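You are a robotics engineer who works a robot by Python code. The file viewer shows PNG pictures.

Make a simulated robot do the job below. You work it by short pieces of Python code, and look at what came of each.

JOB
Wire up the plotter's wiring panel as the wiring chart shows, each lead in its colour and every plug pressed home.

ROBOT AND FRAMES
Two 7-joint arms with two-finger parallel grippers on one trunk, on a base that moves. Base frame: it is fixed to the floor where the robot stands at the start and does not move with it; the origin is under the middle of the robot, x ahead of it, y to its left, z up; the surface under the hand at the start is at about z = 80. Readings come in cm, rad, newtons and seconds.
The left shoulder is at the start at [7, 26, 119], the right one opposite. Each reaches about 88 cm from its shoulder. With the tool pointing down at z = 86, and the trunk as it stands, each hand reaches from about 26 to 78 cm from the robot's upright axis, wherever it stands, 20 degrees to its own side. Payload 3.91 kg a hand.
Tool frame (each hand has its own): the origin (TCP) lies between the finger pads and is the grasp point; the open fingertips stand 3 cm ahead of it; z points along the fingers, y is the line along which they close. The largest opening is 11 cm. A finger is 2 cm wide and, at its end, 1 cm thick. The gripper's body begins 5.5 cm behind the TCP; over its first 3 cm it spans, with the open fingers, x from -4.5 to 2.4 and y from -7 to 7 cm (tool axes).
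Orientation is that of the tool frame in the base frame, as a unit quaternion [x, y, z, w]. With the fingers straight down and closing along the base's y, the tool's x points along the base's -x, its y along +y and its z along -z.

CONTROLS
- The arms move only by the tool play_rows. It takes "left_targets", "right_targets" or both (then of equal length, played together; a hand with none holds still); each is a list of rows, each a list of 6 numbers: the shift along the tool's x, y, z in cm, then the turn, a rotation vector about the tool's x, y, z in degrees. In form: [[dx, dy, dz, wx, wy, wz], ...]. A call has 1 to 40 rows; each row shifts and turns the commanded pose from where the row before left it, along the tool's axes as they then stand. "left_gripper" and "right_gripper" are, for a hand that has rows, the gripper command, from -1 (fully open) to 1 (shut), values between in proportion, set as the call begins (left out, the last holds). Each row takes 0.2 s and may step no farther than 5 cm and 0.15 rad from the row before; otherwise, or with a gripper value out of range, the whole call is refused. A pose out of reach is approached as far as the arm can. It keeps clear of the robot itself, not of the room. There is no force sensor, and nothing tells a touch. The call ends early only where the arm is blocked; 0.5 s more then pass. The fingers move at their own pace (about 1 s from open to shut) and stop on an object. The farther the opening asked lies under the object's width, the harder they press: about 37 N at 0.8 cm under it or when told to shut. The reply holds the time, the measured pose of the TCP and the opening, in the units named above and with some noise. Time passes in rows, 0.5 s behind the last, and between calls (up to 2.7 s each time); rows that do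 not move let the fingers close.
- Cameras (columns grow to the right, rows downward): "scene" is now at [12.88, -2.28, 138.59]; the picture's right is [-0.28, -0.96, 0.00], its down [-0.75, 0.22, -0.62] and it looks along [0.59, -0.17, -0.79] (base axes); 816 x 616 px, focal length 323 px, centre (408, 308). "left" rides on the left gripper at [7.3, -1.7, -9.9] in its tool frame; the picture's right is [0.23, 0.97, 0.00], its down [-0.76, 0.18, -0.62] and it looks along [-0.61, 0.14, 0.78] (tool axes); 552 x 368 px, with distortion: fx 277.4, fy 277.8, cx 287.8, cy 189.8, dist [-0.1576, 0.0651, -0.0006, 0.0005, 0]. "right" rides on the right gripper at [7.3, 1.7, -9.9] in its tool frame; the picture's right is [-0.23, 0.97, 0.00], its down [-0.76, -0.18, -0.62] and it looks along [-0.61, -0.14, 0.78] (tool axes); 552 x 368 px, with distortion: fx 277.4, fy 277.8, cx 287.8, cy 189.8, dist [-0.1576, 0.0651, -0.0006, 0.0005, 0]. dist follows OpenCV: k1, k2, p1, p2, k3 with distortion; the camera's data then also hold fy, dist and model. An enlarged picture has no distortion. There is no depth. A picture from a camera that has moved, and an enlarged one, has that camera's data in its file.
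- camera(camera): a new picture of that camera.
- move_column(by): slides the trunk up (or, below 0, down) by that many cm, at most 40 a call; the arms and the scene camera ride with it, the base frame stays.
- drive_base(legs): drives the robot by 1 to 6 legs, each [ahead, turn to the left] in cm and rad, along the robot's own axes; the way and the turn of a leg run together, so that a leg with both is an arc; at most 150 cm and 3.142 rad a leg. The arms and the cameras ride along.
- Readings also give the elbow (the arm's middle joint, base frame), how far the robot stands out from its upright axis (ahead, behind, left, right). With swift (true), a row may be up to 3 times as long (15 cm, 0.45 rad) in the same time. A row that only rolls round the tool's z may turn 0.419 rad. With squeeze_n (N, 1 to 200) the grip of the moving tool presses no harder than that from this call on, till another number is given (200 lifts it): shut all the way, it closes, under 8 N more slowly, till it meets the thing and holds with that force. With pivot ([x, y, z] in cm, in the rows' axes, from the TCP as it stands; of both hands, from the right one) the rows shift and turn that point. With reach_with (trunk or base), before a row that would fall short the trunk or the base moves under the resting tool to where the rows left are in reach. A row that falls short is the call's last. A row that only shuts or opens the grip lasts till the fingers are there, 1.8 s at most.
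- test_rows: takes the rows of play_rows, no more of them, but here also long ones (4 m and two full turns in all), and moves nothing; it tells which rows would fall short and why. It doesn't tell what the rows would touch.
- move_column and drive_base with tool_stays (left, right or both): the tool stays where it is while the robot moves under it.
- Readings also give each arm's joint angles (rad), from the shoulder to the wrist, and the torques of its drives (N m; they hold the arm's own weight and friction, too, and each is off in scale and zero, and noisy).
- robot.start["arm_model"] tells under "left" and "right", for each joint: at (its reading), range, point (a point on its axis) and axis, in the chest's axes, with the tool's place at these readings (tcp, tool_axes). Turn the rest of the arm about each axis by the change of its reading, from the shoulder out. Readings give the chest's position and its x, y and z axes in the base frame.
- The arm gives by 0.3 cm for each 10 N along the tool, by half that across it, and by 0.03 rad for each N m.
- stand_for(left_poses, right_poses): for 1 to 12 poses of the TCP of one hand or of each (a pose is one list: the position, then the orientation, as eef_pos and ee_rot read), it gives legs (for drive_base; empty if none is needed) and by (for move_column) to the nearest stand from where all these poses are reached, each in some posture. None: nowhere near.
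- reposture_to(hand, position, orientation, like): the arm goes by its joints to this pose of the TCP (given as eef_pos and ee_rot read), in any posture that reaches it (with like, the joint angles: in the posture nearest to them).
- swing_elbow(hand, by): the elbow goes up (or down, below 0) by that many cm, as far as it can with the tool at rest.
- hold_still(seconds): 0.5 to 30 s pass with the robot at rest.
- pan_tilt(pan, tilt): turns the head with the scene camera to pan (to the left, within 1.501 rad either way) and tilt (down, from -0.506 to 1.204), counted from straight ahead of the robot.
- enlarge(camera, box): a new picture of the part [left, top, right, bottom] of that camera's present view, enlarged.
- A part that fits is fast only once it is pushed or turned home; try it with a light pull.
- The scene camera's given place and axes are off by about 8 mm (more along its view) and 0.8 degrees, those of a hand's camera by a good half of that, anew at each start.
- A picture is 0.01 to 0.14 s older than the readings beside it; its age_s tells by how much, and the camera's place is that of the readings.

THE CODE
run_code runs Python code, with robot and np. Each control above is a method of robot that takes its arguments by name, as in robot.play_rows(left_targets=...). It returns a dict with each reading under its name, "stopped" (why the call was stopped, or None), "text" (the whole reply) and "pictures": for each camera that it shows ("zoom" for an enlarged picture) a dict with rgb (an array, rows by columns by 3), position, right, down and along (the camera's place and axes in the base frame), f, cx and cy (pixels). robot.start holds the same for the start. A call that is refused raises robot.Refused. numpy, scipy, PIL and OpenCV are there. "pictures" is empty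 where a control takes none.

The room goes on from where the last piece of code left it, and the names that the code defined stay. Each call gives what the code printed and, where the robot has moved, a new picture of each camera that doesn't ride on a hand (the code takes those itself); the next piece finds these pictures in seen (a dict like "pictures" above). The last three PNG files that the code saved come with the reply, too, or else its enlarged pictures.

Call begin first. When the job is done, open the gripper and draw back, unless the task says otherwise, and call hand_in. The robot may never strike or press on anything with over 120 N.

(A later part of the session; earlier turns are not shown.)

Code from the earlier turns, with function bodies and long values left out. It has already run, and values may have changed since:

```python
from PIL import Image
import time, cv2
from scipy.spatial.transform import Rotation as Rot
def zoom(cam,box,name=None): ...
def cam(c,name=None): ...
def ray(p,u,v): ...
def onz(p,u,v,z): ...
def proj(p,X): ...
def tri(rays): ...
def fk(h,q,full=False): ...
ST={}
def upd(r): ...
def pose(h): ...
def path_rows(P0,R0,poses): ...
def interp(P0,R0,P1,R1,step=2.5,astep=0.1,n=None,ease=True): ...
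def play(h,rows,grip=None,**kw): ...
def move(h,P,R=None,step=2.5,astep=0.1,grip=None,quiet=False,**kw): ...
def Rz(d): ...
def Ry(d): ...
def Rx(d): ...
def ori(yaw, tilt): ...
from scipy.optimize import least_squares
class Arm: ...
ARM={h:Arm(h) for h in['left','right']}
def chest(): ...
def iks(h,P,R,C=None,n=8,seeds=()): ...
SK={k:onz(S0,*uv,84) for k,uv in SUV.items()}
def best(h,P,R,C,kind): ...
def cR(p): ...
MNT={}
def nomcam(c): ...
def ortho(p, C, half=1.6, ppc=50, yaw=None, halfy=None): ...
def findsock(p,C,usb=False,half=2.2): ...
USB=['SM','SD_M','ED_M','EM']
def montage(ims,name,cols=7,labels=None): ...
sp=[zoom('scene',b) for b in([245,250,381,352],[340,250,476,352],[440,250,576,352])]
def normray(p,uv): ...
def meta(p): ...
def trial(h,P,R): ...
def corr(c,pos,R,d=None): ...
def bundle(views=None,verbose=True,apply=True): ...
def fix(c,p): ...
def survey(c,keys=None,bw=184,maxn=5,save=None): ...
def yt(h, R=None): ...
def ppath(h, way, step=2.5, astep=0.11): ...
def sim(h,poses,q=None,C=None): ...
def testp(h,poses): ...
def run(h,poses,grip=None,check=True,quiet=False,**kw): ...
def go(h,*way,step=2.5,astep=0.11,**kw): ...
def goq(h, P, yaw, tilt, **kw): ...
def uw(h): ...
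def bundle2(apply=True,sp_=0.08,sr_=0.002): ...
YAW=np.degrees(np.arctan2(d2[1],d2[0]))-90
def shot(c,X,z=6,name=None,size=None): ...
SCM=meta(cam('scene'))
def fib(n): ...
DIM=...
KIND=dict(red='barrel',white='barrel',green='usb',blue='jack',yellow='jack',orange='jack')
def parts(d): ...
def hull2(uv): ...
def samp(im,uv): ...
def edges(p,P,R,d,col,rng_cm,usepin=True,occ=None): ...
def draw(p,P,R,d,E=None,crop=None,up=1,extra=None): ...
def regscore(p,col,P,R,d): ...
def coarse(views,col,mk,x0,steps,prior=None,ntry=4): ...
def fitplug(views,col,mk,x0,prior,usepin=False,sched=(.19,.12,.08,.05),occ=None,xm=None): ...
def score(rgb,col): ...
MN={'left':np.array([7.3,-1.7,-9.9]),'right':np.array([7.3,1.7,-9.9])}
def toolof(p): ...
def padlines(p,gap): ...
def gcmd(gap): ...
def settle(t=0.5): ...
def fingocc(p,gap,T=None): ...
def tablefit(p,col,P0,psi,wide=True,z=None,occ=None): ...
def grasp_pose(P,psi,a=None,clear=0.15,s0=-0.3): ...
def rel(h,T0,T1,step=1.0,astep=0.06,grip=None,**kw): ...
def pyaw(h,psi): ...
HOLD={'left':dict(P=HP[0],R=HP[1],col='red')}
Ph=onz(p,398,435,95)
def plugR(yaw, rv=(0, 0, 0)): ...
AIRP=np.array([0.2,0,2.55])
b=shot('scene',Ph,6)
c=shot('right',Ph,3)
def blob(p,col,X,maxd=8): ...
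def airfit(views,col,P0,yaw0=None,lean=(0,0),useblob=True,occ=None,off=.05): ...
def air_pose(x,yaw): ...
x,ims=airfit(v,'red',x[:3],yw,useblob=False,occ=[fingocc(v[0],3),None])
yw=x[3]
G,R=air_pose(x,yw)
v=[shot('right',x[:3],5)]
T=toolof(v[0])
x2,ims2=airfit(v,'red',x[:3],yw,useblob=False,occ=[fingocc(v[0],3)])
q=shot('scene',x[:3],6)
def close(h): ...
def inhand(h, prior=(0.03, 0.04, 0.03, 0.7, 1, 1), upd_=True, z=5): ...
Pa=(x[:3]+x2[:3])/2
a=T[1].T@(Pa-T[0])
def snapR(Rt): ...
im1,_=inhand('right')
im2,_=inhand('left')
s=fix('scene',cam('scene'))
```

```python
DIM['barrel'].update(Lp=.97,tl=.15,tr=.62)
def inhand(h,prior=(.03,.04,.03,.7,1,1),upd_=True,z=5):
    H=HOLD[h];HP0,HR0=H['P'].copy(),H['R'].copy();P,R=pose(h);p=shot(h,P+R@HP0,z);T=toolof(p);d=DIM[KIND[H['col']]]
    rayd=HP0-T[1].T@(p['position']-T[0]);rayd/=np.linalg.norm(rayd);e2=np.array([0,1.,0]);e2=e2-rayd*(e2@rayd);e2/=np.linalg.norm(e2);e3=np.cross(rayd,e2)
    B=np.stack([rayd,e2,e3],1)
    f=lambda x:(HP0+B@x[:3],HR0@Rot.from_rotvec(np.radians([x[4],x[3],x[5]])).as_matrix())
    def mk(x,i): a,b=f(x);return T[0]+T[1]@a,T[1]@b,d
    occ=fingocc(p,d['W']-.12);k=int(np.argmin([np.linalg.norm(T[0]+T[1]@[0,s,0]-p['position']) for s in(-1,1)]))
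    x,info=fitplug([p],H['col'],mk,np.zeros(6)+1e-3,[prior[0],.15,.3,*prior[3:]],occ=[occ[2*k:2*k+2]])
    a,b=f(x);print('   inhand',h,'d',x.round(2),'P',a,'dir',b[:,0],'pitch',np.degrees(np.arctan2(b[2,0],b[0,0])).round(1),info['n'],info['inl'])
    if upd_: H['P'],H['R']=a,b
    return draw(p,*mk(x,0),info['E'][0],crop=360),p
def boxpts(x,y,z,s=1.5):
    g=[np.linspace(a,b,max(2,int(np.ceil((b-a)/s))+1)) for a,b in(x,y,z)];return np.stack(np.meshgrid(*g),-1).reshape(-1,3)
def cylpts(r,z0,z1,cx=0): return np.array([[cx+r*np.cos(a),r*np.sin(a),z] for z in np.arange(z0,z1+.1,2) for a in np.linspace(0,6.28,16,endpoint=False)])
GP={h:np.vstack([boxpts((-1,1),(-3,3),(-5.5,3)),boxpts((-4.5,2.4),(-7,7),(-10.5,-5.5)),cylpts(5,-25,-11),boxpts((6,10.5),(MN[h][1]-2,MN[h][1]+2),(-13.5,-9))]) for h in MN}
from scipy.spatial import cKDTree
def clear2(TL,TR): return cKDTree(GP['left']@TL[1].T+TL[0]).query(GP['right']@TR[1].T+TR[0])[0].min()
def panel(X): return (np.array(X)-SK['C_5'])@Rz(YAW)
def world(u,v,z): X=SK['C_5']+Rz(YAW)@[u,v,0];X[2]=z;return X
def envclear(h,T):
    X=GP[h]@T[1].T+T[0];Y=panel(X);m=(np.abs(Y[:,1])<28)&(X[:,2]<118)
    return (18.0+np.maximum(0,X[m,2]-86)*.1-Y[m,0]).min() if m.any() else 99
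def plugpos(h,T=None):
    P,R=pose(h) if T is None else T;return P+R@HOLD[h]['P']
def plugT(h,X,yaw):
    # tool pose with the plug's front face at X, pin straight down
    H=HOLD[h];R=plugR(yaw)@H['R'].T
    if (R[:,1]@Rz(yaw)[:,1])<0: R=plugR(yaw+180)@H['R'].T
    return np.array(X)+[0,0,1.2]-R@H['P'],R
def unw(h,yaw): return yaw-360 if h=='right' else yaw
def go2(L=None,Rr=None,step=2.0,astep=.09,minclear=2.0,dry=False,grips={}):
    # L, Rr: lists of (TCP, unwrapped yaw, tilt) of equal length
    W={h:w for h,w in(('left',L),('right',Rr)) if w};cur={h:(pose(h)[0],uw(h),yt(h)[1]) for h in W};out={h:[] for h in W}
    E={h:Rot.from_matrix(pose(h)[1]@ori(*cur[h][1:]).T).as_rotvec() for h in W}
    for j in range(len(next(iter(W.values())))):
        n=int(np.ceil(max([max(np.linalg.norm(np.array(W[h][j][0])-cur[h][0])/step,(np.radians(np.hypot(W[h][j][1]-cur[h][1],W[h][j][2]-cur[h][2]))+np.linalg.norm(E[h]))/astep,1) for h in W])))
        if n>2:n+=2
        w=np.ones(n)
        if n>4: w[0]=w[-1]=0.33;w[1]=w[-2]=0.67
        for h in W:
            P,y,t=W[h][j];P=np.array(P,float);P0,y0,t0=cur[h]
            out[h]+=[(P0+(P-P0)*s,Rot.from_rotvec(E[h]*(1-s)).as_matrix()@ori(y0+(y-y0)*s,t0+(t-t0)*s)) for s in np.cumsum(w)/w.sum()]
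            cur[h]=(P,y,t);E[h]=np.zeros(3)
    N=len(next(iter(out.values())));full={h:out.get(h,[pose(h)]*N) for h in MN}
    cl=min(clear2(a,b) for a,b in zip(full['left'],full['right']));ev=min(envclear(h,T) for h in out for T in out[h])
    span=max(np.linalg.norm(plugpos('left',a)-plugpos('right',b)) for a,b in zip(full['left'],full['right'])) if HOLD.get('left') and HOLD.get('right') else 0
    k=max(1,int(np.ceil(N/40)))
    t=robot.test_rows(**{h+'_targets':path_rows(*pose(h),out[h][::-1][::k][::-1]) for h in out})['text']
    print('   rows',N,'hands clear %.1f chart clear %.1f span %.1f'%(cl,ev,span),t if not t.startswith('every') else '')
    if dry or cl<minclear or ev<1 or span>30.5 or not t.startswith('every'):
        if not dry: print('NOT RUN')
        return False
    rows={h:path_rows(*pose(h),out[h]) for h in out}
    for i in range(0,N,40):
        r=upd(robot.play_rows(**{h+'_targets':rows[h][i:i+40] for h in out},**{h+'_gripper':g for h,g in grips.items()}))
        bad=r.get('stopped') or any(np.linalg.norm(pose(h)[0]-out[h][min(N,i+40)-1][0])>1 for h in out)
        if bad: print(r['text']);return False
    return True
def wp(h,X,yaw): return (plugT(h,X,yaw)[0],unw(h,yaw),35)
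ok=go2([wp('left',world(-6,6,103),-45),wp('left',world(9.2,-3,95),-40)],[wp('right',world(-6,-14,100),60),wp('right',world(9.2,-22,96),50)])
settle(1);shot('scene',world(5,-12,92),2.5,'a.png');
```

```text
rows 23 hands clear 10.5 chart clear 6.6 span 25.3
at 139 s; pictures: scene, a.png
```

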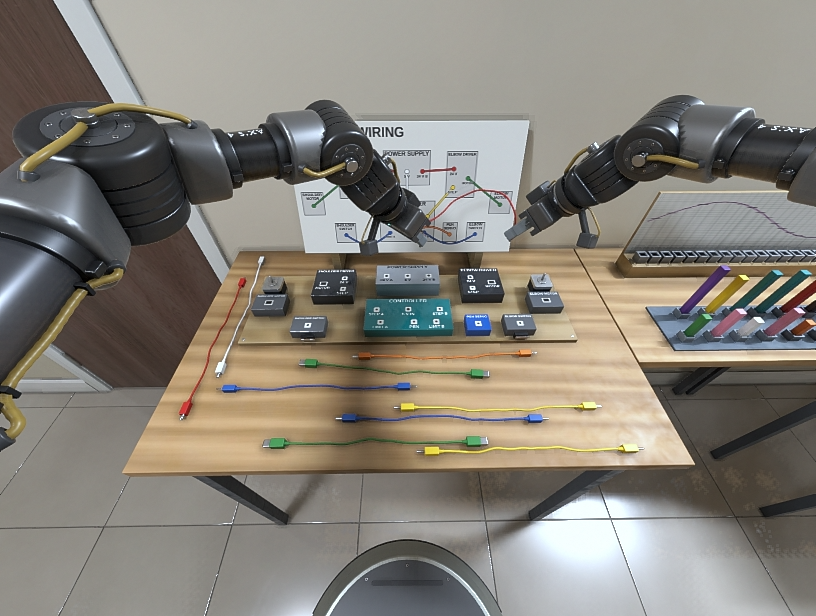

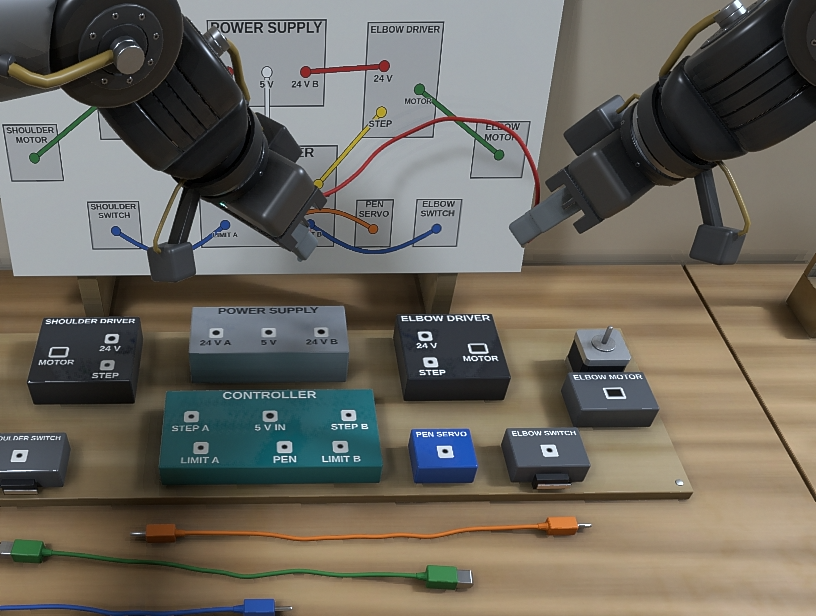

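```python
DONE={}
def findsock2(p,k,half=1.5):
    b,im=findsock(p,SK[k],k in USB,half)
    return (b if b and b[0]<.45 else None),im
def locate(h,key,nb=2,extra=()):
    # camera pose from the sockets in view; returns corrected tool pose
    p=shot(h,SK[key]+[0,0,.5],4);pics=[p];obs={};p0=fix(h,nomcam(h))
    def grab(p):
        for k in SK:
            if k in obs or k in DONE: continue
            u,v=proj(p,SK[k])[0];H,W=p['rgb'].shape[:2]
            if 15<u<W-15 and 10<v<H-10 and (SK[k]-p['position'])@p['along']>3:
                b,_=findsock2(p,k)
                if b: obs[k]=normray(p,proj(p,b[1])[0])
    grab(p)
    uv={k:proj(p0,SK[k])[0] for k in SK if k not in DONE and (SK[k]-p0['position'])@p0['along']>4}
    fo=fingocc(p0,1.2)
    cand=[k for k in uv if 12<uv[k][0]<540 and 10<uv[k][1]<200 and all(cv2.pointPolygonTest(o,tuple(map(float,uv[k])),True)<-6 for o in fo)]
    cand.sort(key=lambda k:np.linalg.norm(SK[k]-p0['position']))
    n=0
    for k in cand:
        if k in obs or k==key or n>=nb: continue
        if np.linalg.norm(SK[k]-p0['position'])>32: continue
        q=shot(h,SK[k],3.2);n+=1;grab(q)
    pos,R=p['position'],cR(p)
    def res(d):
        o=[d[:3]/.08,d[3:]/.0015]
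        for k,n in obs.items():
            X=(SK[k]-pos-d[:3])@(cv2.Rodrigues(d[3:])[0]@R);o.append((X[:2]/X[2]-n)*X[2]/.007)
        return np.concatenate(o)
    s=least_squares(res,np.zeros(6),x_scale=[.1]*3+[.002]*3,loss='soft_l1',f_scale=2);d=s.x;sd=np.sqrt(np.diag(np.linalg.inv(s.jac.T@s.jac)))
    Rd=cv2.Rodrigues(d[3:])[0];T=toolof(p);Tn=(pos+d[:3]+Rd@(T[0]-pos),Rd@T[1])
    p=dict(p);p['position']=pos+d[:3];p['right'],p['down'],p['along']=(Rd@R).T
    print('   locate',list(obs),'d',d[:3].round(2),'res',np.abs(s.fun[6:]).max().round(1) if obs else None,'sd',sd[:3].round(2))
    return Tn,p,obs
def state(h,key,T):
    H=HOLD[h];d=DIM[KIND[H['col']]];C=T[0]+T[1]@H['P'];R=T[1]@H['R'];face=C+R[:,0]*d['L']/2;tip=face+R[:,0]*d['Lp']
    return face-SK[key],tip-SK[key],np.degrees(np.arccos(np.clip(-R[2,0],-1,1)))
def view(h,key,T,p,crop=360):
    H=HOLD[h];a=.65 if key not in USB else .9
    sq=np.array([[s*.65,t*a,0] for s,t in[(-1,-1),(-1,1),(1,1),(1,-1)]])@Rz(YAW).T+SK[key]
    im=draw(p,T[0]+T[1]@H['P'],T[1]@H['R'],DIM[KIND[H['col']]],extra=[(sq,(0,255,0))])
    u,v=proj(p,SK[key]+[0,0,1])[0];l=int(np.clip(u-crop/2,0,im.shape[1]-crop));t=int(np.clip(v-crop/2,0,max(0,im.shape[0]-crop)))
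    im=im[t:t+crop,l:l+crop]
    return np.ascontiguousarray(im[::-1,::-1]) if p['cam']!='scene' else im
h,key,yw='left','P_B',-40
go2([wp(h,SK[key]+[0,0,2.4],yw)],[wp('right',world(9.2,-23,92),50)]);settle()
im0,_=inhand(h)
T,p,obs=locate(h,key);print(state(h,key,T));im1=view(h,key,T,p)
rel(h,T,plugT(h,SK[key]+[0,0,1.5],yw),step=.5);settle()
T,p,obs=locate(h,key);print(state(h,key,T));im2=view(h,key,T,p)
q=shot('right',SK[key]+[0,0,1],6);q2=shot('scene',SK[key]+[0,0,1],6)
montage([im0,im1,im2,view(h,key,T,q),view(h,key,T,q2)],'a.png',cols=3)
```

```text
rows 6 hands clear 10.7 chart clear 6.2 span 19.0 
   inhand left d [-0.    0.    0.01 -0.   -0.22  0.08] P [-0.526  0.058  3.117] dir [0.573 0.014 0.819] pitch 55.0 40 0.9
   locate ['P_B'] d [-0.08 -0.02 -0.09] res 0.1 sd [0.07 0.05 0.06]
(array([-0.107,  0.037,  2.34 ]), array([-0.1 ,  0.05,  1.37]), np.float64(0.8473979983541005))
   locate ['P_B'] d [-0.03 -0.07  0.02] res 0.1 sd [0.06 0.05 0.05]
(array([0.006, 0.002, 1.437]), array([ 0.004, -0.003,  0.467]), np.float64(0.3009691084813642))
at 143 s; pictures: scene, a.png
```

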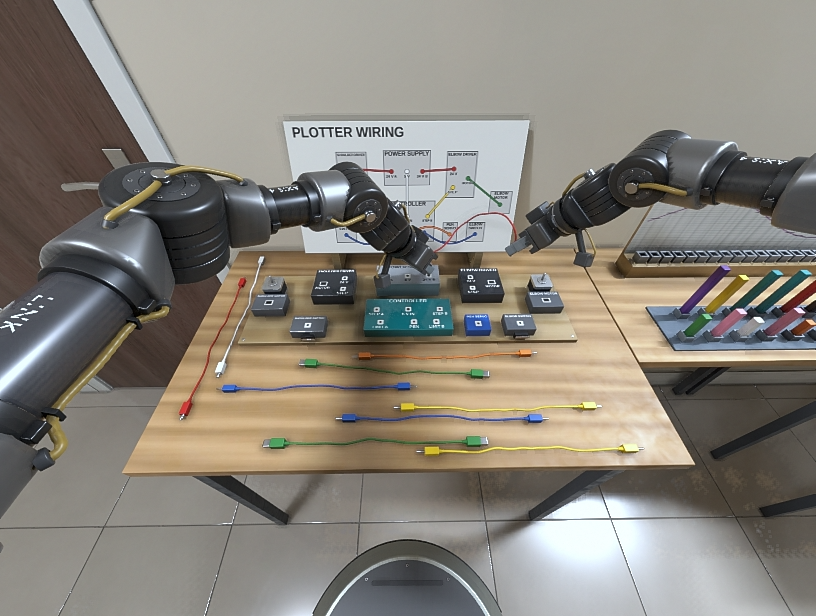

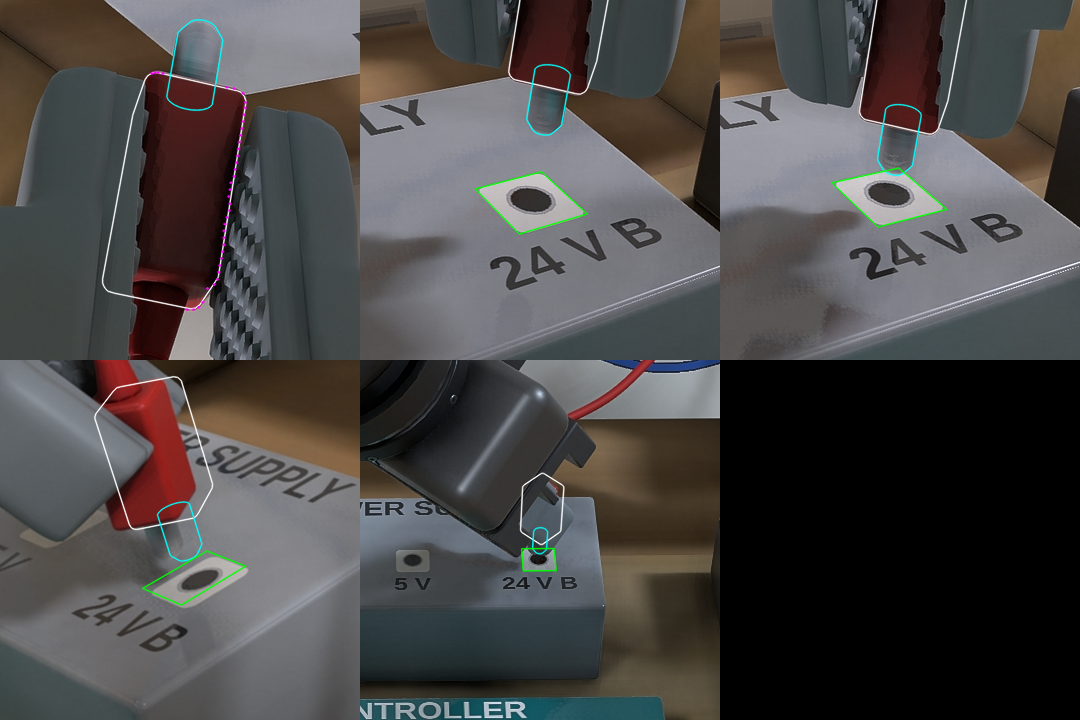

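```python
def fingerlines(T,gap):
    out=[]
    for s in(-1,1):
        for b in(0,1.0):
            out.append((np.array([[1,s*(gap/2+b),.3],[1,s*(gap/2+b),3],[-1,s*(gap/2+b),3],[-1,s*(gap/2+b),.3]])@T[1].T+T[0],(255,255,0)))
    return out
H=HOLD[h]
im=draw(q,T[0]+T[1]@H['P'],T[1]@H['R'],DIM['barrel'],extra=fingerlines(T,1.2),up=2)
Image.fromarray(np.ascontiguousarray(im[::-1,::-1])).save('a.png')
b,_=findsock(q,SK[key]);print(b and b[1]-SK[key], np.linalg.norm(q['position']-SK[key]),q['position'],q['f'])
print(toolof(q)[0],pose('right')[0],toolof(p)[0],T[0],pose('left')[0])
x,ims=airfit([q],'red',T[0]+T[1]@H['P'],yw,useblob=False,occ=[fingocc(q,1.1,T)])
print(T[0]+T[1]@H['P'])
```

```text
[ 0.017 -0.272  0.   ] 31.701627872238056 [ 71.186 -46.657  99.594] 1468.6
[ 80.796 -38.724  95.107] [ 80.75 -38.63  95.28] [ 78.155 -18.157  90.231] [ 78.122 -18.237  90.256] [ 78.2  -18.29  90.36]
   air [ 79.994 -18.683  87.765] yaw/lean [-15.7   1.9   0.4] off [] 18 0.94 sd [ 0.37  0.87  0.42 28.98  9.45  3.41]
[ 79.826 -19.664  88.007]
at 143 s; pictures: a.png
```

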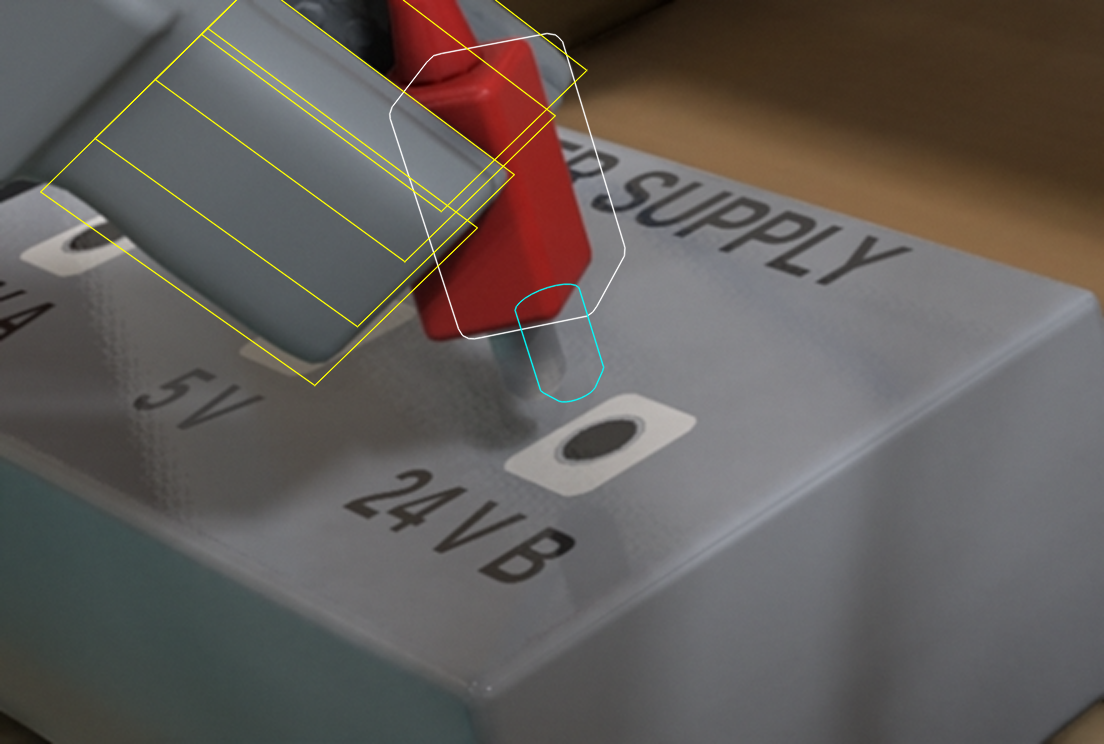

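```python
im0,p0=inhand('left',prior=(1,0,0,3,1,1),upd_=False,z=6)
im1,p1=inhand('right',prior=(1,0,0,3,1,1),upd_=False,z=6)
T0=toolof(p0);H=HOLD['left']
a=draw(p0,T0[0]+T0[1]@H['P'],T0[1]@H['R'],DIM['barrel'],up=2,crop=700)
g=(np.clip(cv2.resize(p0['rgb'],None,fx=2,fy=2,interpolation=cv2.INTER_CUBIC)/255.,0,1)**.6*255).astype(np.uint8)
montage([(np.clip(a/255.,0,1)**.6*255).astype(np.uint8)],'a.png')
print(p0['f'],p0['cx'],p0['cy'],p0['rgb'].shape,np.linalg.norm(p0['position']-T0[0]-T0[1]@H['P']))
```

```text
inhand left d [-0.24 -0.01  0.01  0.11 -0.01 -0.12] P [-0.405  0.023  2.915] dir [0.572 0.016 0.82 ] pitch 55.1 36 0.94
   inhand right d [-0.04  0.01 -0.   -0.25  0.08 -0.01] P [ 0.045 -0.034  2.458] dir [ 0.575 -0.005  0.818] pitch 54.9 37 0.97
1646.8 292.8 350.0 (372, 552, 3) 15.994723845077708
at 143 s; pictures: a.png
```

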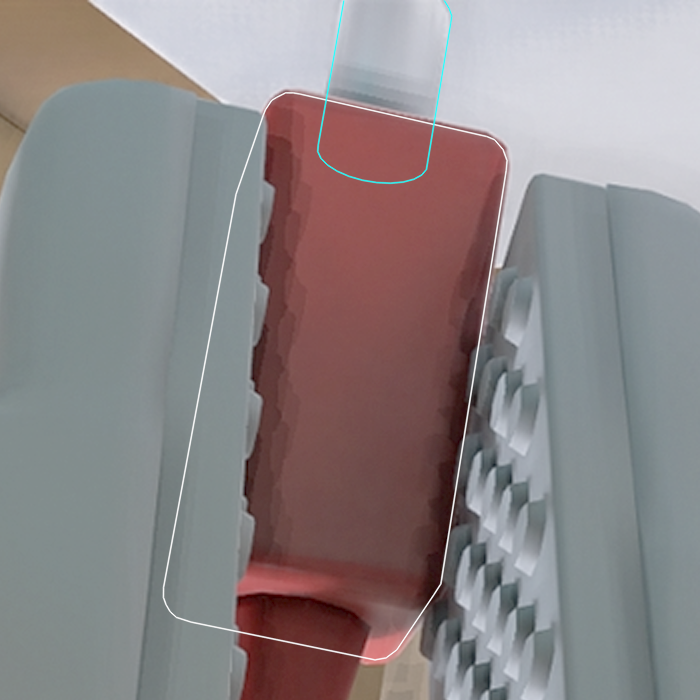

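```python
ZT=79.95
RH={k:(.335 if k in('SD_24','P_A','P_5','P_B','C_5','ED_24') else .23) for k in SK}
def findhole(p,k,search=.5):
    C=SK[k]+[0,0,.04];ppc=60;im,w=ortho(p,C,1.5,ppc);g=cv2.GaussianBlur(im.astype(np.float32).mean(2),(0,0),1.2);n=g.shape[0];c0=(n-1)/2
    bad=cv2.dilate(((im[...,0]>250)&(im[...,1]<5)).astype(np.uint8),np.ones((5,5)))>0
    yy,xx=np.mgrid[-45:46,-57:58]/ppc
    if k in USB:
        t=np.maximum(np.abs(xx)-.68,np.abs(yy)-.45);inn=t<-.05;out=(t>.07)&(t<.2)
        S=[(x,s*.45,0,s) for x in np.linspace(-.55,.55,16) for s in(-1,1)]+[(s*.68,y,s,0) for y in np.linspace(-.33,.33,12) for s in(-1,1)]
    else:
        t=np.hypot(xx,yy)-RH[k];inn=t<-.04;out=(t>.1)&(np.maximum(abs(xx),abs(yy))<.55)
        S=[(RH[k]*np.cos(a),RH[k]*np.sin(a),np.cos(a),np.sin(a)) for a in np.linspace(0,2*np.pi,48,endpoint=False)]
    ker=(out/out.sum()-inn/inn.sum()).astype(np.float32);f=cv2.filter2D(np.log(g+15),-1,ker);m=int(search*ppc);a=int(c0)-m
    sub=f[a:a+2*m+2,a:a+2*m+2];j=np.unravel_index(sub.argmax(),sub.shape);c=np.array([a+j[1],a+j[0]],float)
    if sub.max()<.45 or bad[int(c[1])-20:int(c[1])+21,int(c[0])-20:int(c[0])+21].any(): return None
    S=np.array(S);N=S[:,2:];ts=np.arange(-7,7.1,.5);dr=np.zeros(2)
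    ex=np.abs(N) if k in USB else np.ones((len(S),1));dr=np.zeros(ex.shape[1])
    for it in range(3):
        X=c+S[:,:2]*ppc+N*(ex@dr)[:,None];G=(X[:,None]+N[:,None]*ts[None,:,None]).astype(np.float32)
        v=cv2.remap(g,G[...,0],G[...,1],cv2.INTER_LINEAR);gr=v[:,3:]-v[:,:-3];tt=(ts[3:]+ts[:-3])/2
        i=np.clip(gr.argmax(1),1,gr.shape[1]-2);r_=np.arange(len(i));A,B,Cc=gr[r_,i-1],gr[r_,i],gr[r_,i+1]
        e=tt[i]+.25*np.clip((A-Cc)/(A-2*B+Cc-1e-6),-2,2);M=np.c_[N,ex];wt=np.ones(len(e))
        for rep in range(6):
            z=np.linalg.lstsq(M*wt[:,None],e*wt,rcond=None)[0];rs=e-M@z;wt=1/np.sqrt(1+(rs/.7)**2)
        c+=z[:2];dr+=z[2:]
    inl=(np.abs(rs)<1.3).mean()
    if inl<.7 or np.abs(dr).max()>4: return None
    return w(*c),dr/ppc,inl
for pp in sp:
    pp=fix('scene',pp)
    for k in SK:
        u,v=proj(pp,SK[k])[0]
        if 40<u<776:
            r=findhole(pp,k);print(k,None if r is None else ((r[0]-SK[k]).round(3),r[1].round(3),round(r[2],2)))
```

```text
SM (array([-0.032, -0.   ,  0.04 ]), array([-0.03 , -0.007]), np.float64(0.98))
SS (array([-0.018,  0.012,  0.04 ]), array([-0.005]), np.float64(1.0))
SD_M (array([-0.03 ,  0.009,  0.04 ]), array([-0.027,  0.005]), np.float64(1.0))
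SD_24 (array([-0.025,  0.01 ,  0.04 ]), array([-0.01]), np.float64(1.0))
SD_ST (array([-0.022,  0.013,  0.04 ]), array([-0.003]), np.float64(1.0))
P_A (array([-0.025,  0.016,  0.04 ]), array([-0.01]), np.float64(1.0))
P_5 (array([-0.017,  0.012,  0.04 ]), array([-0.009]), np.float64(1.0))
P_B (array([-0.02 ,  0.016,  0.04 ]), array([-0.011]), np.float64(1.0))
C_SA (array([-0.024,  0.016,  0.04 ]), array([-0.007]), np.float64(1.0))
C_5 (array([-0.027,  0.01 ,  0.04 ]), array([-0.012]), np.float64(1.0))
C_SB (array([-0.019,  0.014,  0.04 ]), array([-0.004]), np.float64(1.0))
C_LA (array([-0.021,  0.018,  0.04 ]), array([-0.005]), np.float64(1.0))
C_PEN (array([-0.016,  0.011,  0.04 ]), array([-0.006]), np.float64(1.0))
C_LB (array([-0.012,  0.011,  0.04 ]), array([-0.008]), np.float64(1.0))
ED_24 (array([-0.021,  0.021,  0.04 ]), array([-0.014]), np.float64(1.0))
ED_ST (array([-0.018,  0.021,  0.04 ]), array([-0.006]), np.float64(1.0))
ED_M (array([-0.013,  0.013,  0.04 ]), array([-0.028,  0.009]), np.float64(1.0))
PS (array([-0.016,  0.012,  0.04 ]), array([-0.008]), np.float64(0.98))
ES (array([-0.017,  0.011,  0.04 ]), array([-0.008]), np.float64(1.0))
EM (array([-0.015,  0.01 ,  0.04 ]), array([-0.03 , -0.003]), np.float64(0.98))
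at 143 s; pictures: none, as the robot has not moved
```

```python
RH={k:v-.008 for k,v in RH.items()}
def locate(h,key,nb=2,z=4,X=None):
    p=shot(h,SK[key]+[0,0,.5] if X is None else X,z);obs={};p0=fix(h,nomcam(h) if h!='scene' else SCM)
    def grab(p):
        for k in SK:
            if k in obs or k in DONE: continue
            u,v=proj(p,SK[k])[0];H,W=p['rgb'].shape[:2];D=SK[k]-p['position']
            if 15<u<W-15 and 8<v<H-8 and D@p['along']>3 and -D[2]/np.linalg.norm(D)>.25:
                b=findhole(p,k)
                if b: obs[k]=normray(p,proj(p,b[0])[0])
    grab(p)
    if h!='scene':
        uv={k:proj(p0,SK[k])[0] for k in SK if k not in DONE and (SK[k]-p0['position'])@p0['along']>4}
        fo=fingocc(p0,ST[h+'_finger_gap'])
        cand=[k for k in uv if 12<uv[k][0]<540 and 8<uv[k][1]<200 and all(cv2.pointPolygonTest(o,tuple(map(float,uv[k])),True)<-6 for o in fo)]
        cand.sort(key=lambda k:np.linalg.norm(SK[k]-p0['position']));n=0
        for k in cand:
            if k in obs or k==key or n>=nb or np.linalg.norm(SK[k]-p0['position'])>34: continue
            q=shot(h,SK[k],3.2);n+=1;grab(q)
    pos,R=p['position'],cR(p)
    def res(d):
        o=[d[:3]/.08,d[3:]/.0015]
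        for k,n in obs.items():
            X=(SK[k]+[0,0,.04]-pos-d[:3])@(cv2.Rodrigues(d[3:])[0]@R);o.append((X[:2]/X[2]-n)*X[2]/.008)
        return np.concatenate(o)
    s=least_squares(res,np.zeros(6),x_scale=[.1]*3+[.002]*3,loss='soft_l1',f_scale=3);d=s.x;sd=np.sqrt(np.diag(np.linalg.inv(s.jac.T@s.jac)))
    Rd=cv2.Rodrigues(d[3:])[0];Tn=None
    if h!='scene': T=toolof(p);Tn=(pos+d[:3]+Rd@(T[0]-pos),Rd@T[1])
    p=dict(p);p['position']=pos+d[:3];p['right'],p['down'],p['along']=(Rd@R).T
    print('   locate',h,list(obs),'d',d[:3].round(2),'res',np.abs(s.fun[6:]).max().round(1) if obs else None,'sd',sd[:3].round(2))
    return Tn,p,obs
def sidecheck(h,key,T,p,c=None):
    c=c or ('right' if h=='left' else 'left');H=HOLD[h];d=DIM[KIND[H['col']]];C=T[0]+T[1]@H['P'];R=T[1]@H['R']
    _,q,obs=locate(c,key,nb=1,z=6,X=C*.6+SK[key]*.4)
    rd=C-p['position'];rd/=np.linalg.norm(rd);r2=C-q['position'];n=np.cross(rd,r2);n/=np.linalg.norm(n)
    mk=lambda x,i:(C+rd*x[0]+n*x[1],R,d)
    x,info=fitplug([q],H['col'],mk,[1e-3,1e-3],[.5,.1],occ=[fingocc(q,d['W']-.1,T)[2*int((q['position']-T[0])@T[1][:,1]>0):][:2]],sched=(.3,.19,.12,.08,.05))
    print('   side: along ray %.2f, across %.2f'%tuple(x),info['n'],info['inl'],'sd',info['sd'].round(2))
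    return rd*x[0],view(h,key,(T[0]+rd*x[0],T[1]),q),info
im0,_=inhand('left',prior=(.4,0,0,1,1,1),z=6);inhand('right',prior=(.1,0,0,1,1,1),z=6)
T,p,obs=locate(h,key);print(state(h,key,T));im1=view(h,key,T,p)
e,im2,info=sidecheck(h,key,T,p)
montage([im1,im2],'a.png')
```

```text
inhand left d [-0.22 -0.01  0.01 -0.04 -0.04 -0.04] P [-0.413  0.026  2.927] dir [0.574 0.015 0.819] pitch 55.0 37 0.95
   inhand right d [-0.    0.01 -0.   -0.03  0.12 -0.03] P [ 0.026 -0.043  2.493] dir [ 0.572 -0.005  0.82 ] pitch 55.1 39 0.97
   locate left ['P_B', 'P_A', 'P_5'] d [-0.06 -0.05  0.04] res 0.4 sd [0.02 0.02 0.02]
(array([-0.2  ,  0.133,  1.552]), array([-0.202,  0.129,  0.582]), np.float64(0.26499404922614384))
   locate right ['P_B', 'ED_24', 'ED_ST', 'ED_M'] d [-0.04  0.08  0.09] res 0.8 sd [0.03 0.02 0.04]
   side: along ray -0.12, across 0.02 50 0.86 sd [0.01 0.01]
at 143 s; pictures: a.png
```

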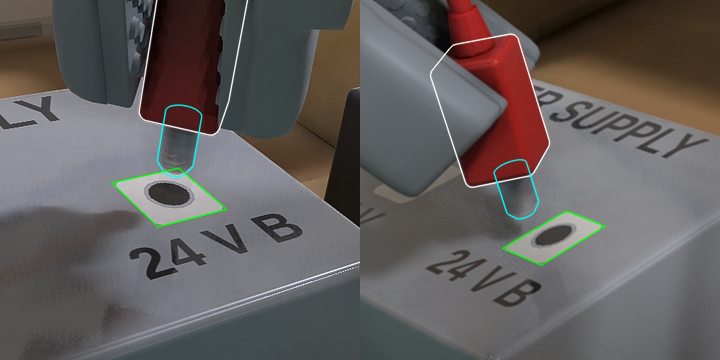

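```python
HOLD[h]['P']=HOLD[h]['P']+T[1].T@e
def aim(h,key,yw,T,height,tol=.04,n=3,nb=1):
    for i in range(n):
        rel(h,T,plugT(h,SK[key]+[0,0,height],yw),step=.4);settle()
        T,p,obs=locate(h,key,nb=nb);s=state(h,key,T);print('   face',s[0].round(2),'tip',s[1].round(2),'lean %.1f'%s[2])
        if np.linalg.norm(s[1][:2])<tol: break
    return T,p
def down(h,T,dz,step=.15,hold=1):
    n=max(1,int(np.ceil(abs(dz)/step)));v=T[1].T@np.array([0,0,-dz/n])
    return play(h,[[float(a) for a in v]+[0,0,0]]*n+[[0]*6]*hold)
T,p=aim(h,key,yw,T,1.4);im1=view(h,key,T,p)
tq0=np.array(ST[h+'_joint torques'])
down(h,T,.9);settle()
T,p,obs=locate(h,key,nb=1);print(state(h,key,T),np.array(ST[h+'_joint torques'])-tq0);im2=view(h,key,T,p)
e,im3,info=sidecheck(h,key,T,p)
montage([im1,im2,im3],'a.png')
```

```text
locate left ['P_B', 'P_A'] d [-0.1  -0.03 -0.04] res 0.1 sd [0.02 0.02 0.02]
   face [0.05 0.01 1.45] tip [0.05 0.   0.48] lean 0.3
   locate left ['P_B', 'P_A'] d [-0.   -0.04 -0.03] res 0.2 sd [0.02 0.02 0.02]
   face [-0.03 -0.    1.42] tip [-0.03 -0.    0.45] lean 0.3
   locate left ['P_B', 'P_A'] d [ 0.03 -0.17  0.08] res 0.2 sd [0.02 0.02 0.02]
(array([-0.009, -0.004,  0.705]), array([-0.003, -0.002, -0.265]), np.float64(0.3815290523492327)) [-2.42 -0.9  -0.84  1.04 -0.94  0.66  0.04]
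   locate right ['ED_24', 'ED_ST', 'ED_M'] d [-0.04  0.07  0.1 ] res 0.7 sd [0.03 0.03 0.04]
   side: along ray 0.01, across 0.02 50 0.86 sd [0.01 0.01]
at 147 s; pictures: scene, a.png
```

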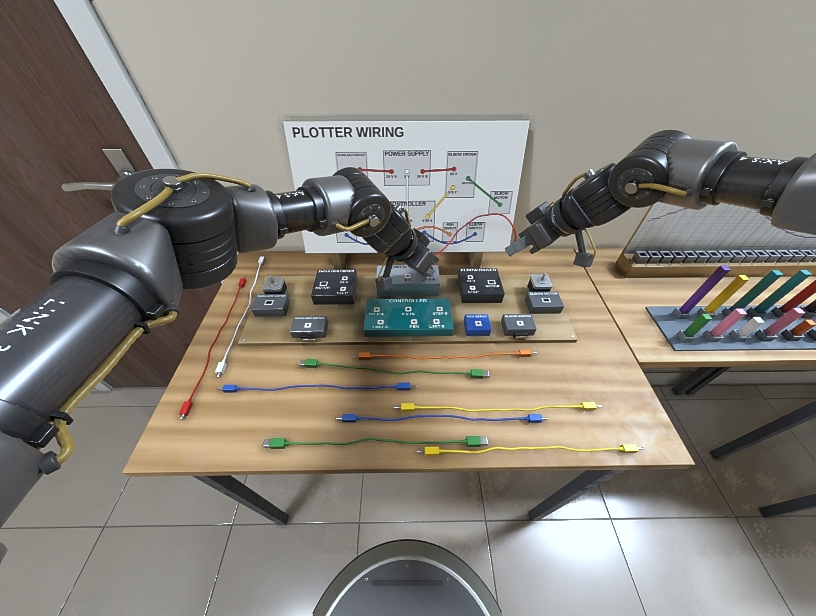

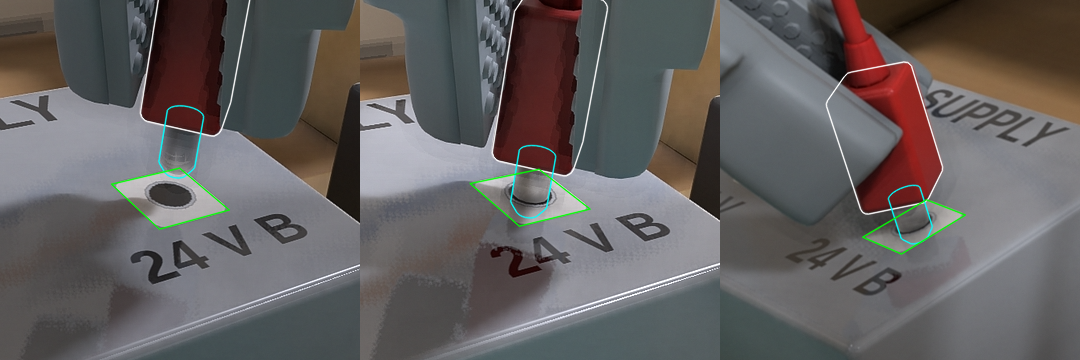

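```python
def force(h,tq0):
    Cp,CR=chest();p_,r_,pts,ax=ARM[h].fk(np.array(ST[h+'_joint angles']));X=p_+r_@np.array([0,0,3.])
    J=np.cross(ax,X-pts)/100;w=np.array([1,1,1,1.5,4,4,1.])
    return -(CR@np.linalg.lstsq(J*w[:,None],(np.array(ST[h+'_joint torques'])-tq0)*w,rcond=None)[0])
print(force(h,tq0))
ims=[]
for dz in(.5,.35,.25):
    down(h,T,dz);settle()
    T,p,obs=locate(h,key,nb=2);print(state(h,key,T),force(h,tq0).round(1));ims.append(view(h,key,T,p))
montage(ims,'a.png')
```

```text
[ 3.715 -0.366  1.966]
   locate left ['P_A', 'P_5'] d [ 0.01 -0.14 -0.01] res 0.4 sd [0.02 0.02 0.02]
(array([-0.002, -0.002,  0.516]), array([ 0.007, -0.001, -0.454]), np.float64(0.5214145841549143)) [ 4.1 -0.   4.6]
   locate left ['P_A', 'P_5'] d [-0.03 -0.08 -0.01] res 0.3 sd [0.02 0.02 0.02]
(array([ 0.001, -0.003,  0.187]), array([ 0.009, -0.001, -0.783]), np.float64(0.5040025504883264)) [3.8 0.3 5.3]
   locate left ['P_A', 'P_5'] d [-0.02 -0.04 -0.07] res 0.3 sd [0.02 0.02 0.02]
(array([-0.004, -0.003,  0.01 ]), array([ 0.003, -0.002, -0.96 ]), np.float64(0.4214956166090002)) [ 4.2 -0.   5.5]
at 151 s; pictures: scene, a.png
```

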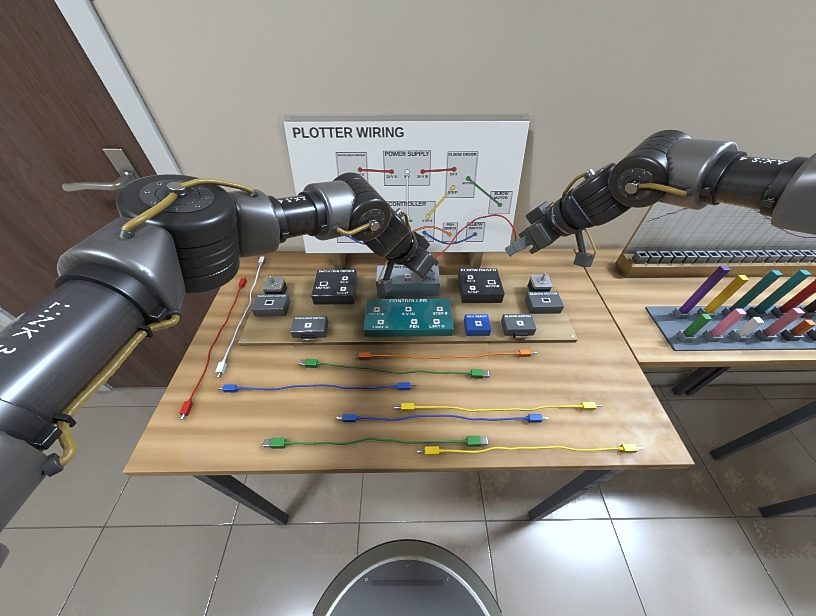

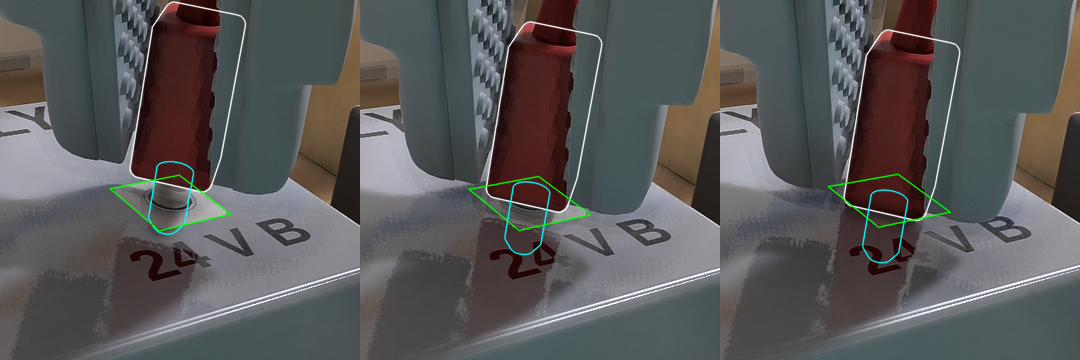

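```python
ims=[]
for dz in(.2,.2):
    down(h,T,dz);settle()
    T,p,obs=locate(h,key,nb=2);print(state(h,key,T),force(h,tq0).round(1));ims.append(view(h,key,T,p))
im,_=inhand(h,upd_=False,z=6);ims.append(im)
e,im3,info=sidecheck(h,key,T,p);ims.append(im3)
montage(ims,'a.png')
```

```text
locate left ['P_A', 'P_5'] d [-0.07 -0.12 -0.14] res 0.5 sd [0.02 0.02 0.02]
(array([ 0.005, -0.002,  0.008]), array([ 0.016, -0.001, -0.962]), np.float64(0.6992387594421541)) [ 4.7 -0.5  7.2]
   locate left ['P_A', 'P_5'] d [-0.01 -0.07 -0.05] res 0.1 sd [0.02 0.02 0.02]
(array([-0.008, -0.002,  0.007]), array([ 0.005, -0.003, -0.963]), np.float64(0.792518537089856)) [ 5.5 -0.9  9.1]
   inhand left d [ 0.   -0.01  0.   -0.01 -0.1   0.03] P [-0.353  0.007  2.824] dir [0.574 0.014 0.819] pitch 55.0 34 0.91
   locate right ['ED_24', 'ED_ST', 'ED_M'] d [-0.05  0.02 -0.  ] res 0.4 sd [0.03 0.03 0.04]
   side: along ray 0.01, across 0.02 48 0.85 sd [0.01 0.01]
at 154 s; pictures: scene, a.png
```

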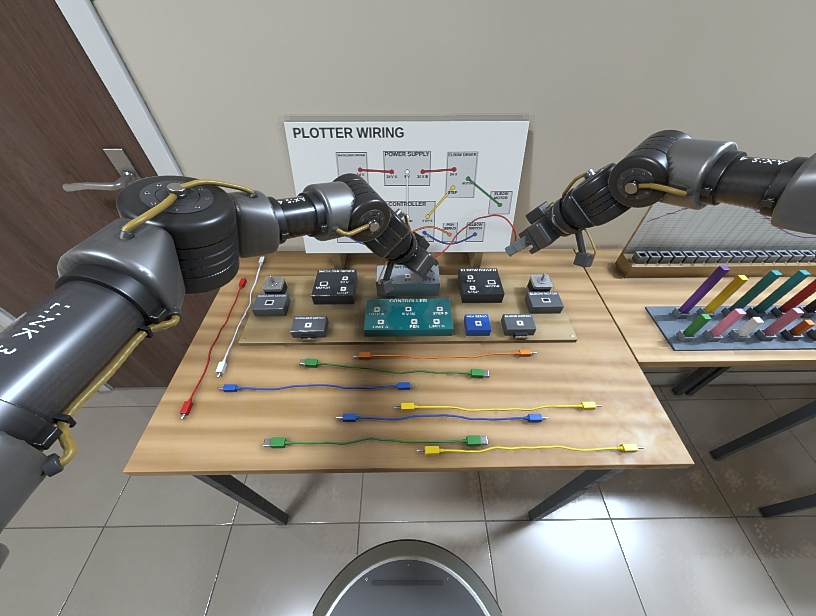

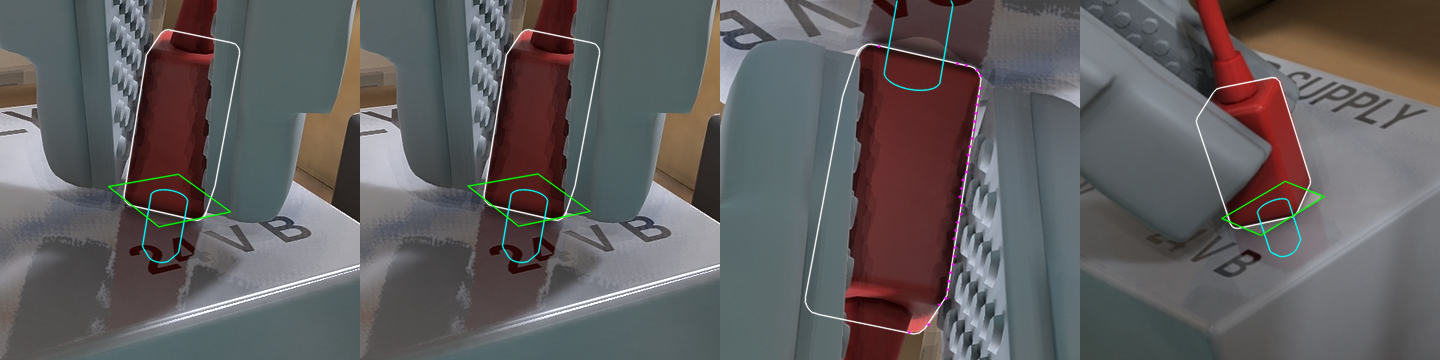

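```python
for dz in(-.8,-.25,-.25):
    down(h,T,dz);settle()
    T,p,obs=locate(h,key,nb=2);print(state(h,key,T),force(h,tq0).round(1))
```

```text
locate left ['P_A', 'P_5'] d [-0.05 -0.08 -0.  ] res 0.2 sd [0.02 0.02 0.02]
(array([ 0.004, -0.004,  0.004]), array([ 0.01 , -0.   , -0.966]), np.float64(0.40561008998244297)) [2.7 1.5 2.9]
   locate left ['P_A', 'P_5'] d [-0.01 -0.11 -0.06] res 0.5 sd [0.02 0.02 0.02]
(array([ 0.009, -0.004,  0.009]), array([ 0.013,  0.002, -0.961]), np.float64(0.4161156168225995)) [2.2 1.9 0.9]
   locate left ['P_A', 'P_5'] d [-0.09 -0.01 -0.01] res 0.3 sd [0.02 0.02 0.02]
(array([ 0.009, -0.006,  0.008]), array([ 0.007,  0.003, -0.962]), np.float64(0.525279386476573)) [ 0.9  2.5 -2.5]
at 158 s; pictures: scene, 346_zoom.png, 347_zoom.png, 348_zoom.png
```

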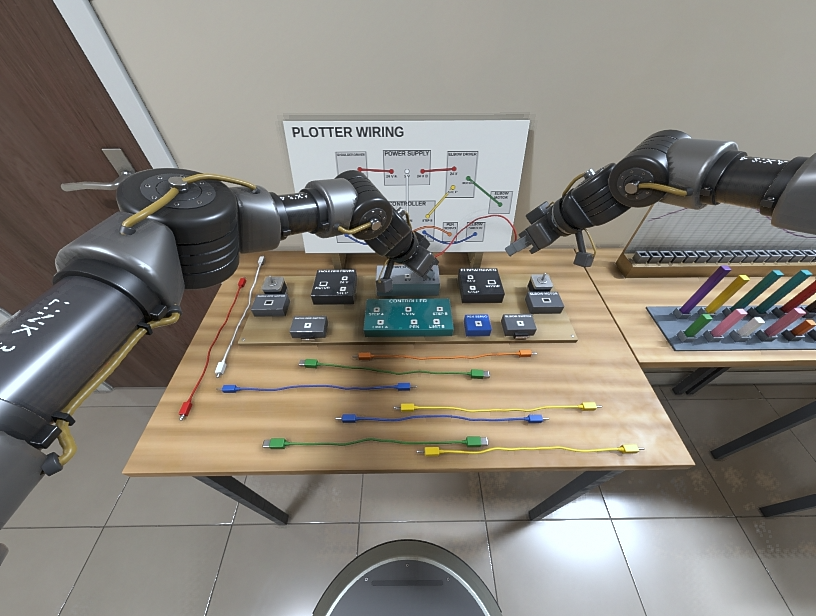

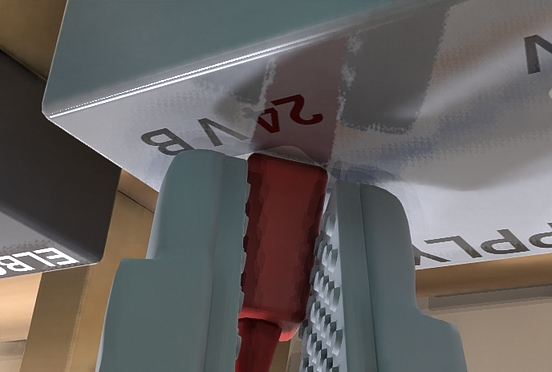

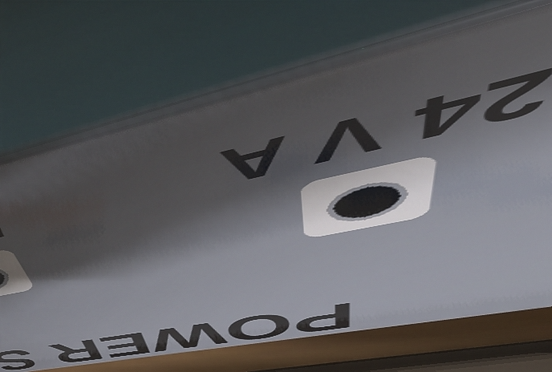

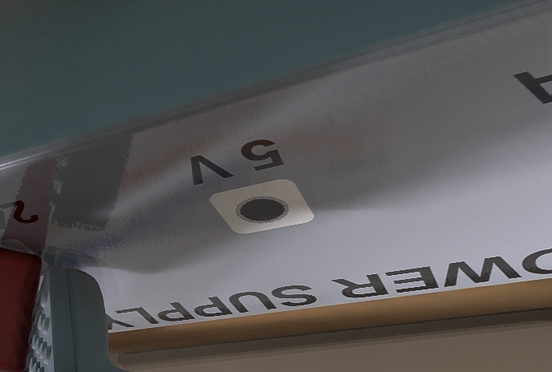

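```python
def release(h,key,gap=2.6,back=4):
    play(h,[[0]*6]*3,grip=gcmd(gap));settle()
    play(h,[[0,0,-.4,0,0,0],[0,0,-.8,0,0,0]]+[[0,0,-(back-1.2)/3,0,0,0]]*3)
    H=HOLD[h];DONE[key]=dict(col=H['col'],yaw=yt(h)[0]);HOLD[h]=None
down(h,T,.4);release(h,key)
h,key,yw='right','ED_24',50
ok=go2([(world(3,4,96),-50,30)],[wp(h,SK[key]+[0,0,5],yw)],grips={'left':gcmd(6)})
ok=ok and go2(None,[wp(h,SK[key]+[0,0,2.2],yw)]);settle()
im0,_=inhand(h,z=6)
T,p,obs=locate(h,key);print(state(h,key,T));im1=view(h,key,T,p)
e,im2,info=sidecheck(h,key,T,p)
montage([im0,im1,im2],'a.png');shot('scene',world(8,-10,90),3,'b.png');
```

```text
rows 7 hands clear 11.4 chart clear 5.6 span 0.0 
   rows 2 hands clear 11.8 chart clear 5.3 span 0.0 
   inhand right d [ 0.    0.    0.    0.01  0.1  -0.2 ] P [ 0.025 -0.042  2.495] dir [ 0.572 -0.002  0.82 ] pitch 55.1 39 1.0
   locate right ['ED_24', 'ED_M', 'ED_ST'] d [-0.04  0.02  0.15] res 0.4 sd [0.02 0.02 0.03]
(array([ 0.041, -0.066,  2.228]), array([ 0.046, -0.065,  1.258]), np.float64(0.29967496287525464))
   locate left ['ED_ST', 'C_5', 'C_SB'] d [-0.05 -0.08 -0.05] res 0.4 sd [0.03 0.02 0.05]
   side: along ray -0.16, across 0.00 6 0.83 sd [0.05 0.1 ]
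at 165 s; pictures: scene, a.png, b.png
```

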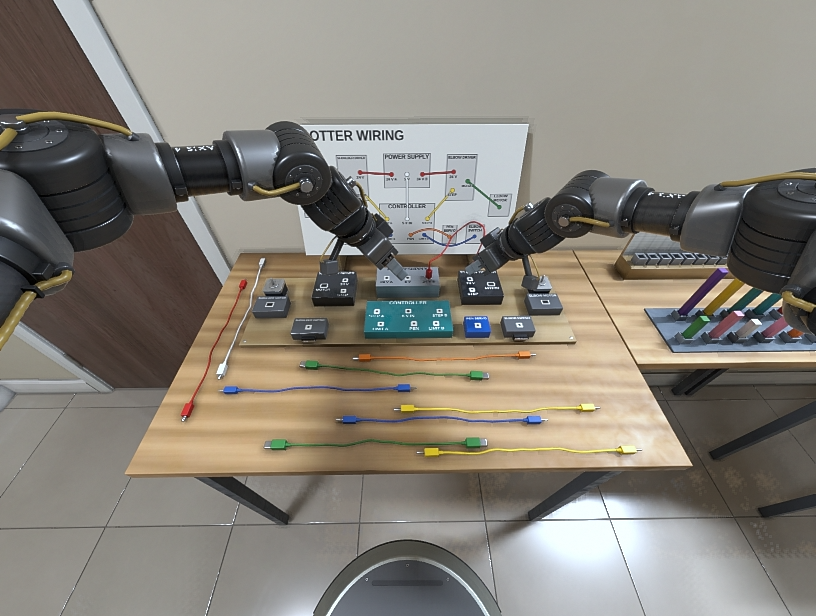

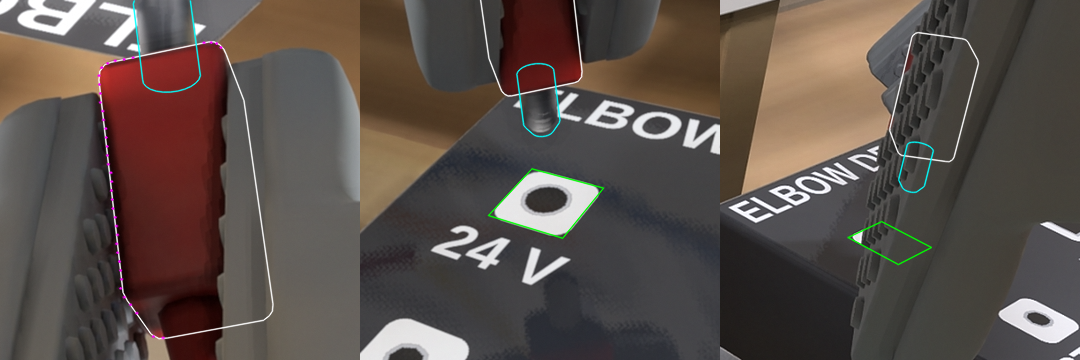

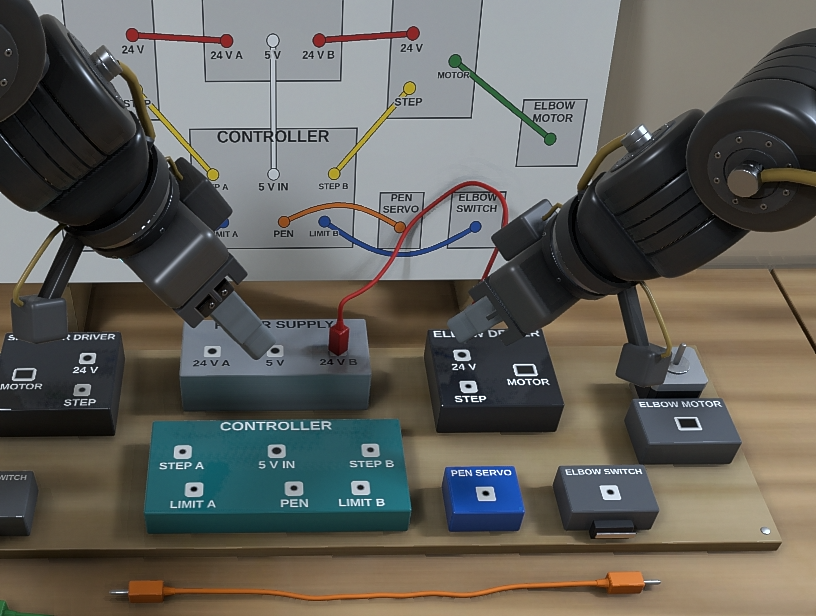

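```python
def obsT(h,X,yaw,dist=28,tilt=20,uv=(0,-.27)):
    R=ori(yaw,tilt);M=R@MNT[h][1];d=M@np.array([uv[0],uv[1],1.]);d/=np.linalg.norm(d)
    return np.array(X)-d*dist-R@MNT[h][0],R
def ow(h,X,yaw,dist=28,tilt=30): return (obsT(h,X,yaw,dist,tilt)[0],unw(h,yaw),tilt)
w=ow('left',SK[key]+[0,0,2],-45,30,35);print(w,panel(w[0]))
go2([w],None,grips={'left':-1});settle()
T,p,obs=locate(h,key);print(state(h,key,T));im1=view(h,key,T,p)
e,im2,info=sidecheck(h,key,T,p)
montage([im1,im2],'a.png')
```

```text
(array([ 70.934, -20.744,  98.325]), -45, 35) [ 0.251 -5.116 14.555]
   rows 7 hands clear 4.3 chart clear 10.4 span 0.0 
   locate right ['ED_24', 'ED_M', 'ED_ST'] d [-0.04  0.01  0.15] res 0.4 sd [0.02 0.02 0.03]
(array([ 0.038, -0.07 ,  2.245]), array([ 0.043, -0.069,  1.275]), np.float64(0.30494596628789034))
   locate left ['ED_24', 'ED_M', 'P_A', 'P_5'] d [-0.09 -0.   -0.02] res 0.5 sd [0.03 0.03 0.03]
   side: along ray -0.23, across 0.02 7 1.0 sd [0.02 0.02]
at 168 s; pictures: scene, a.png
```

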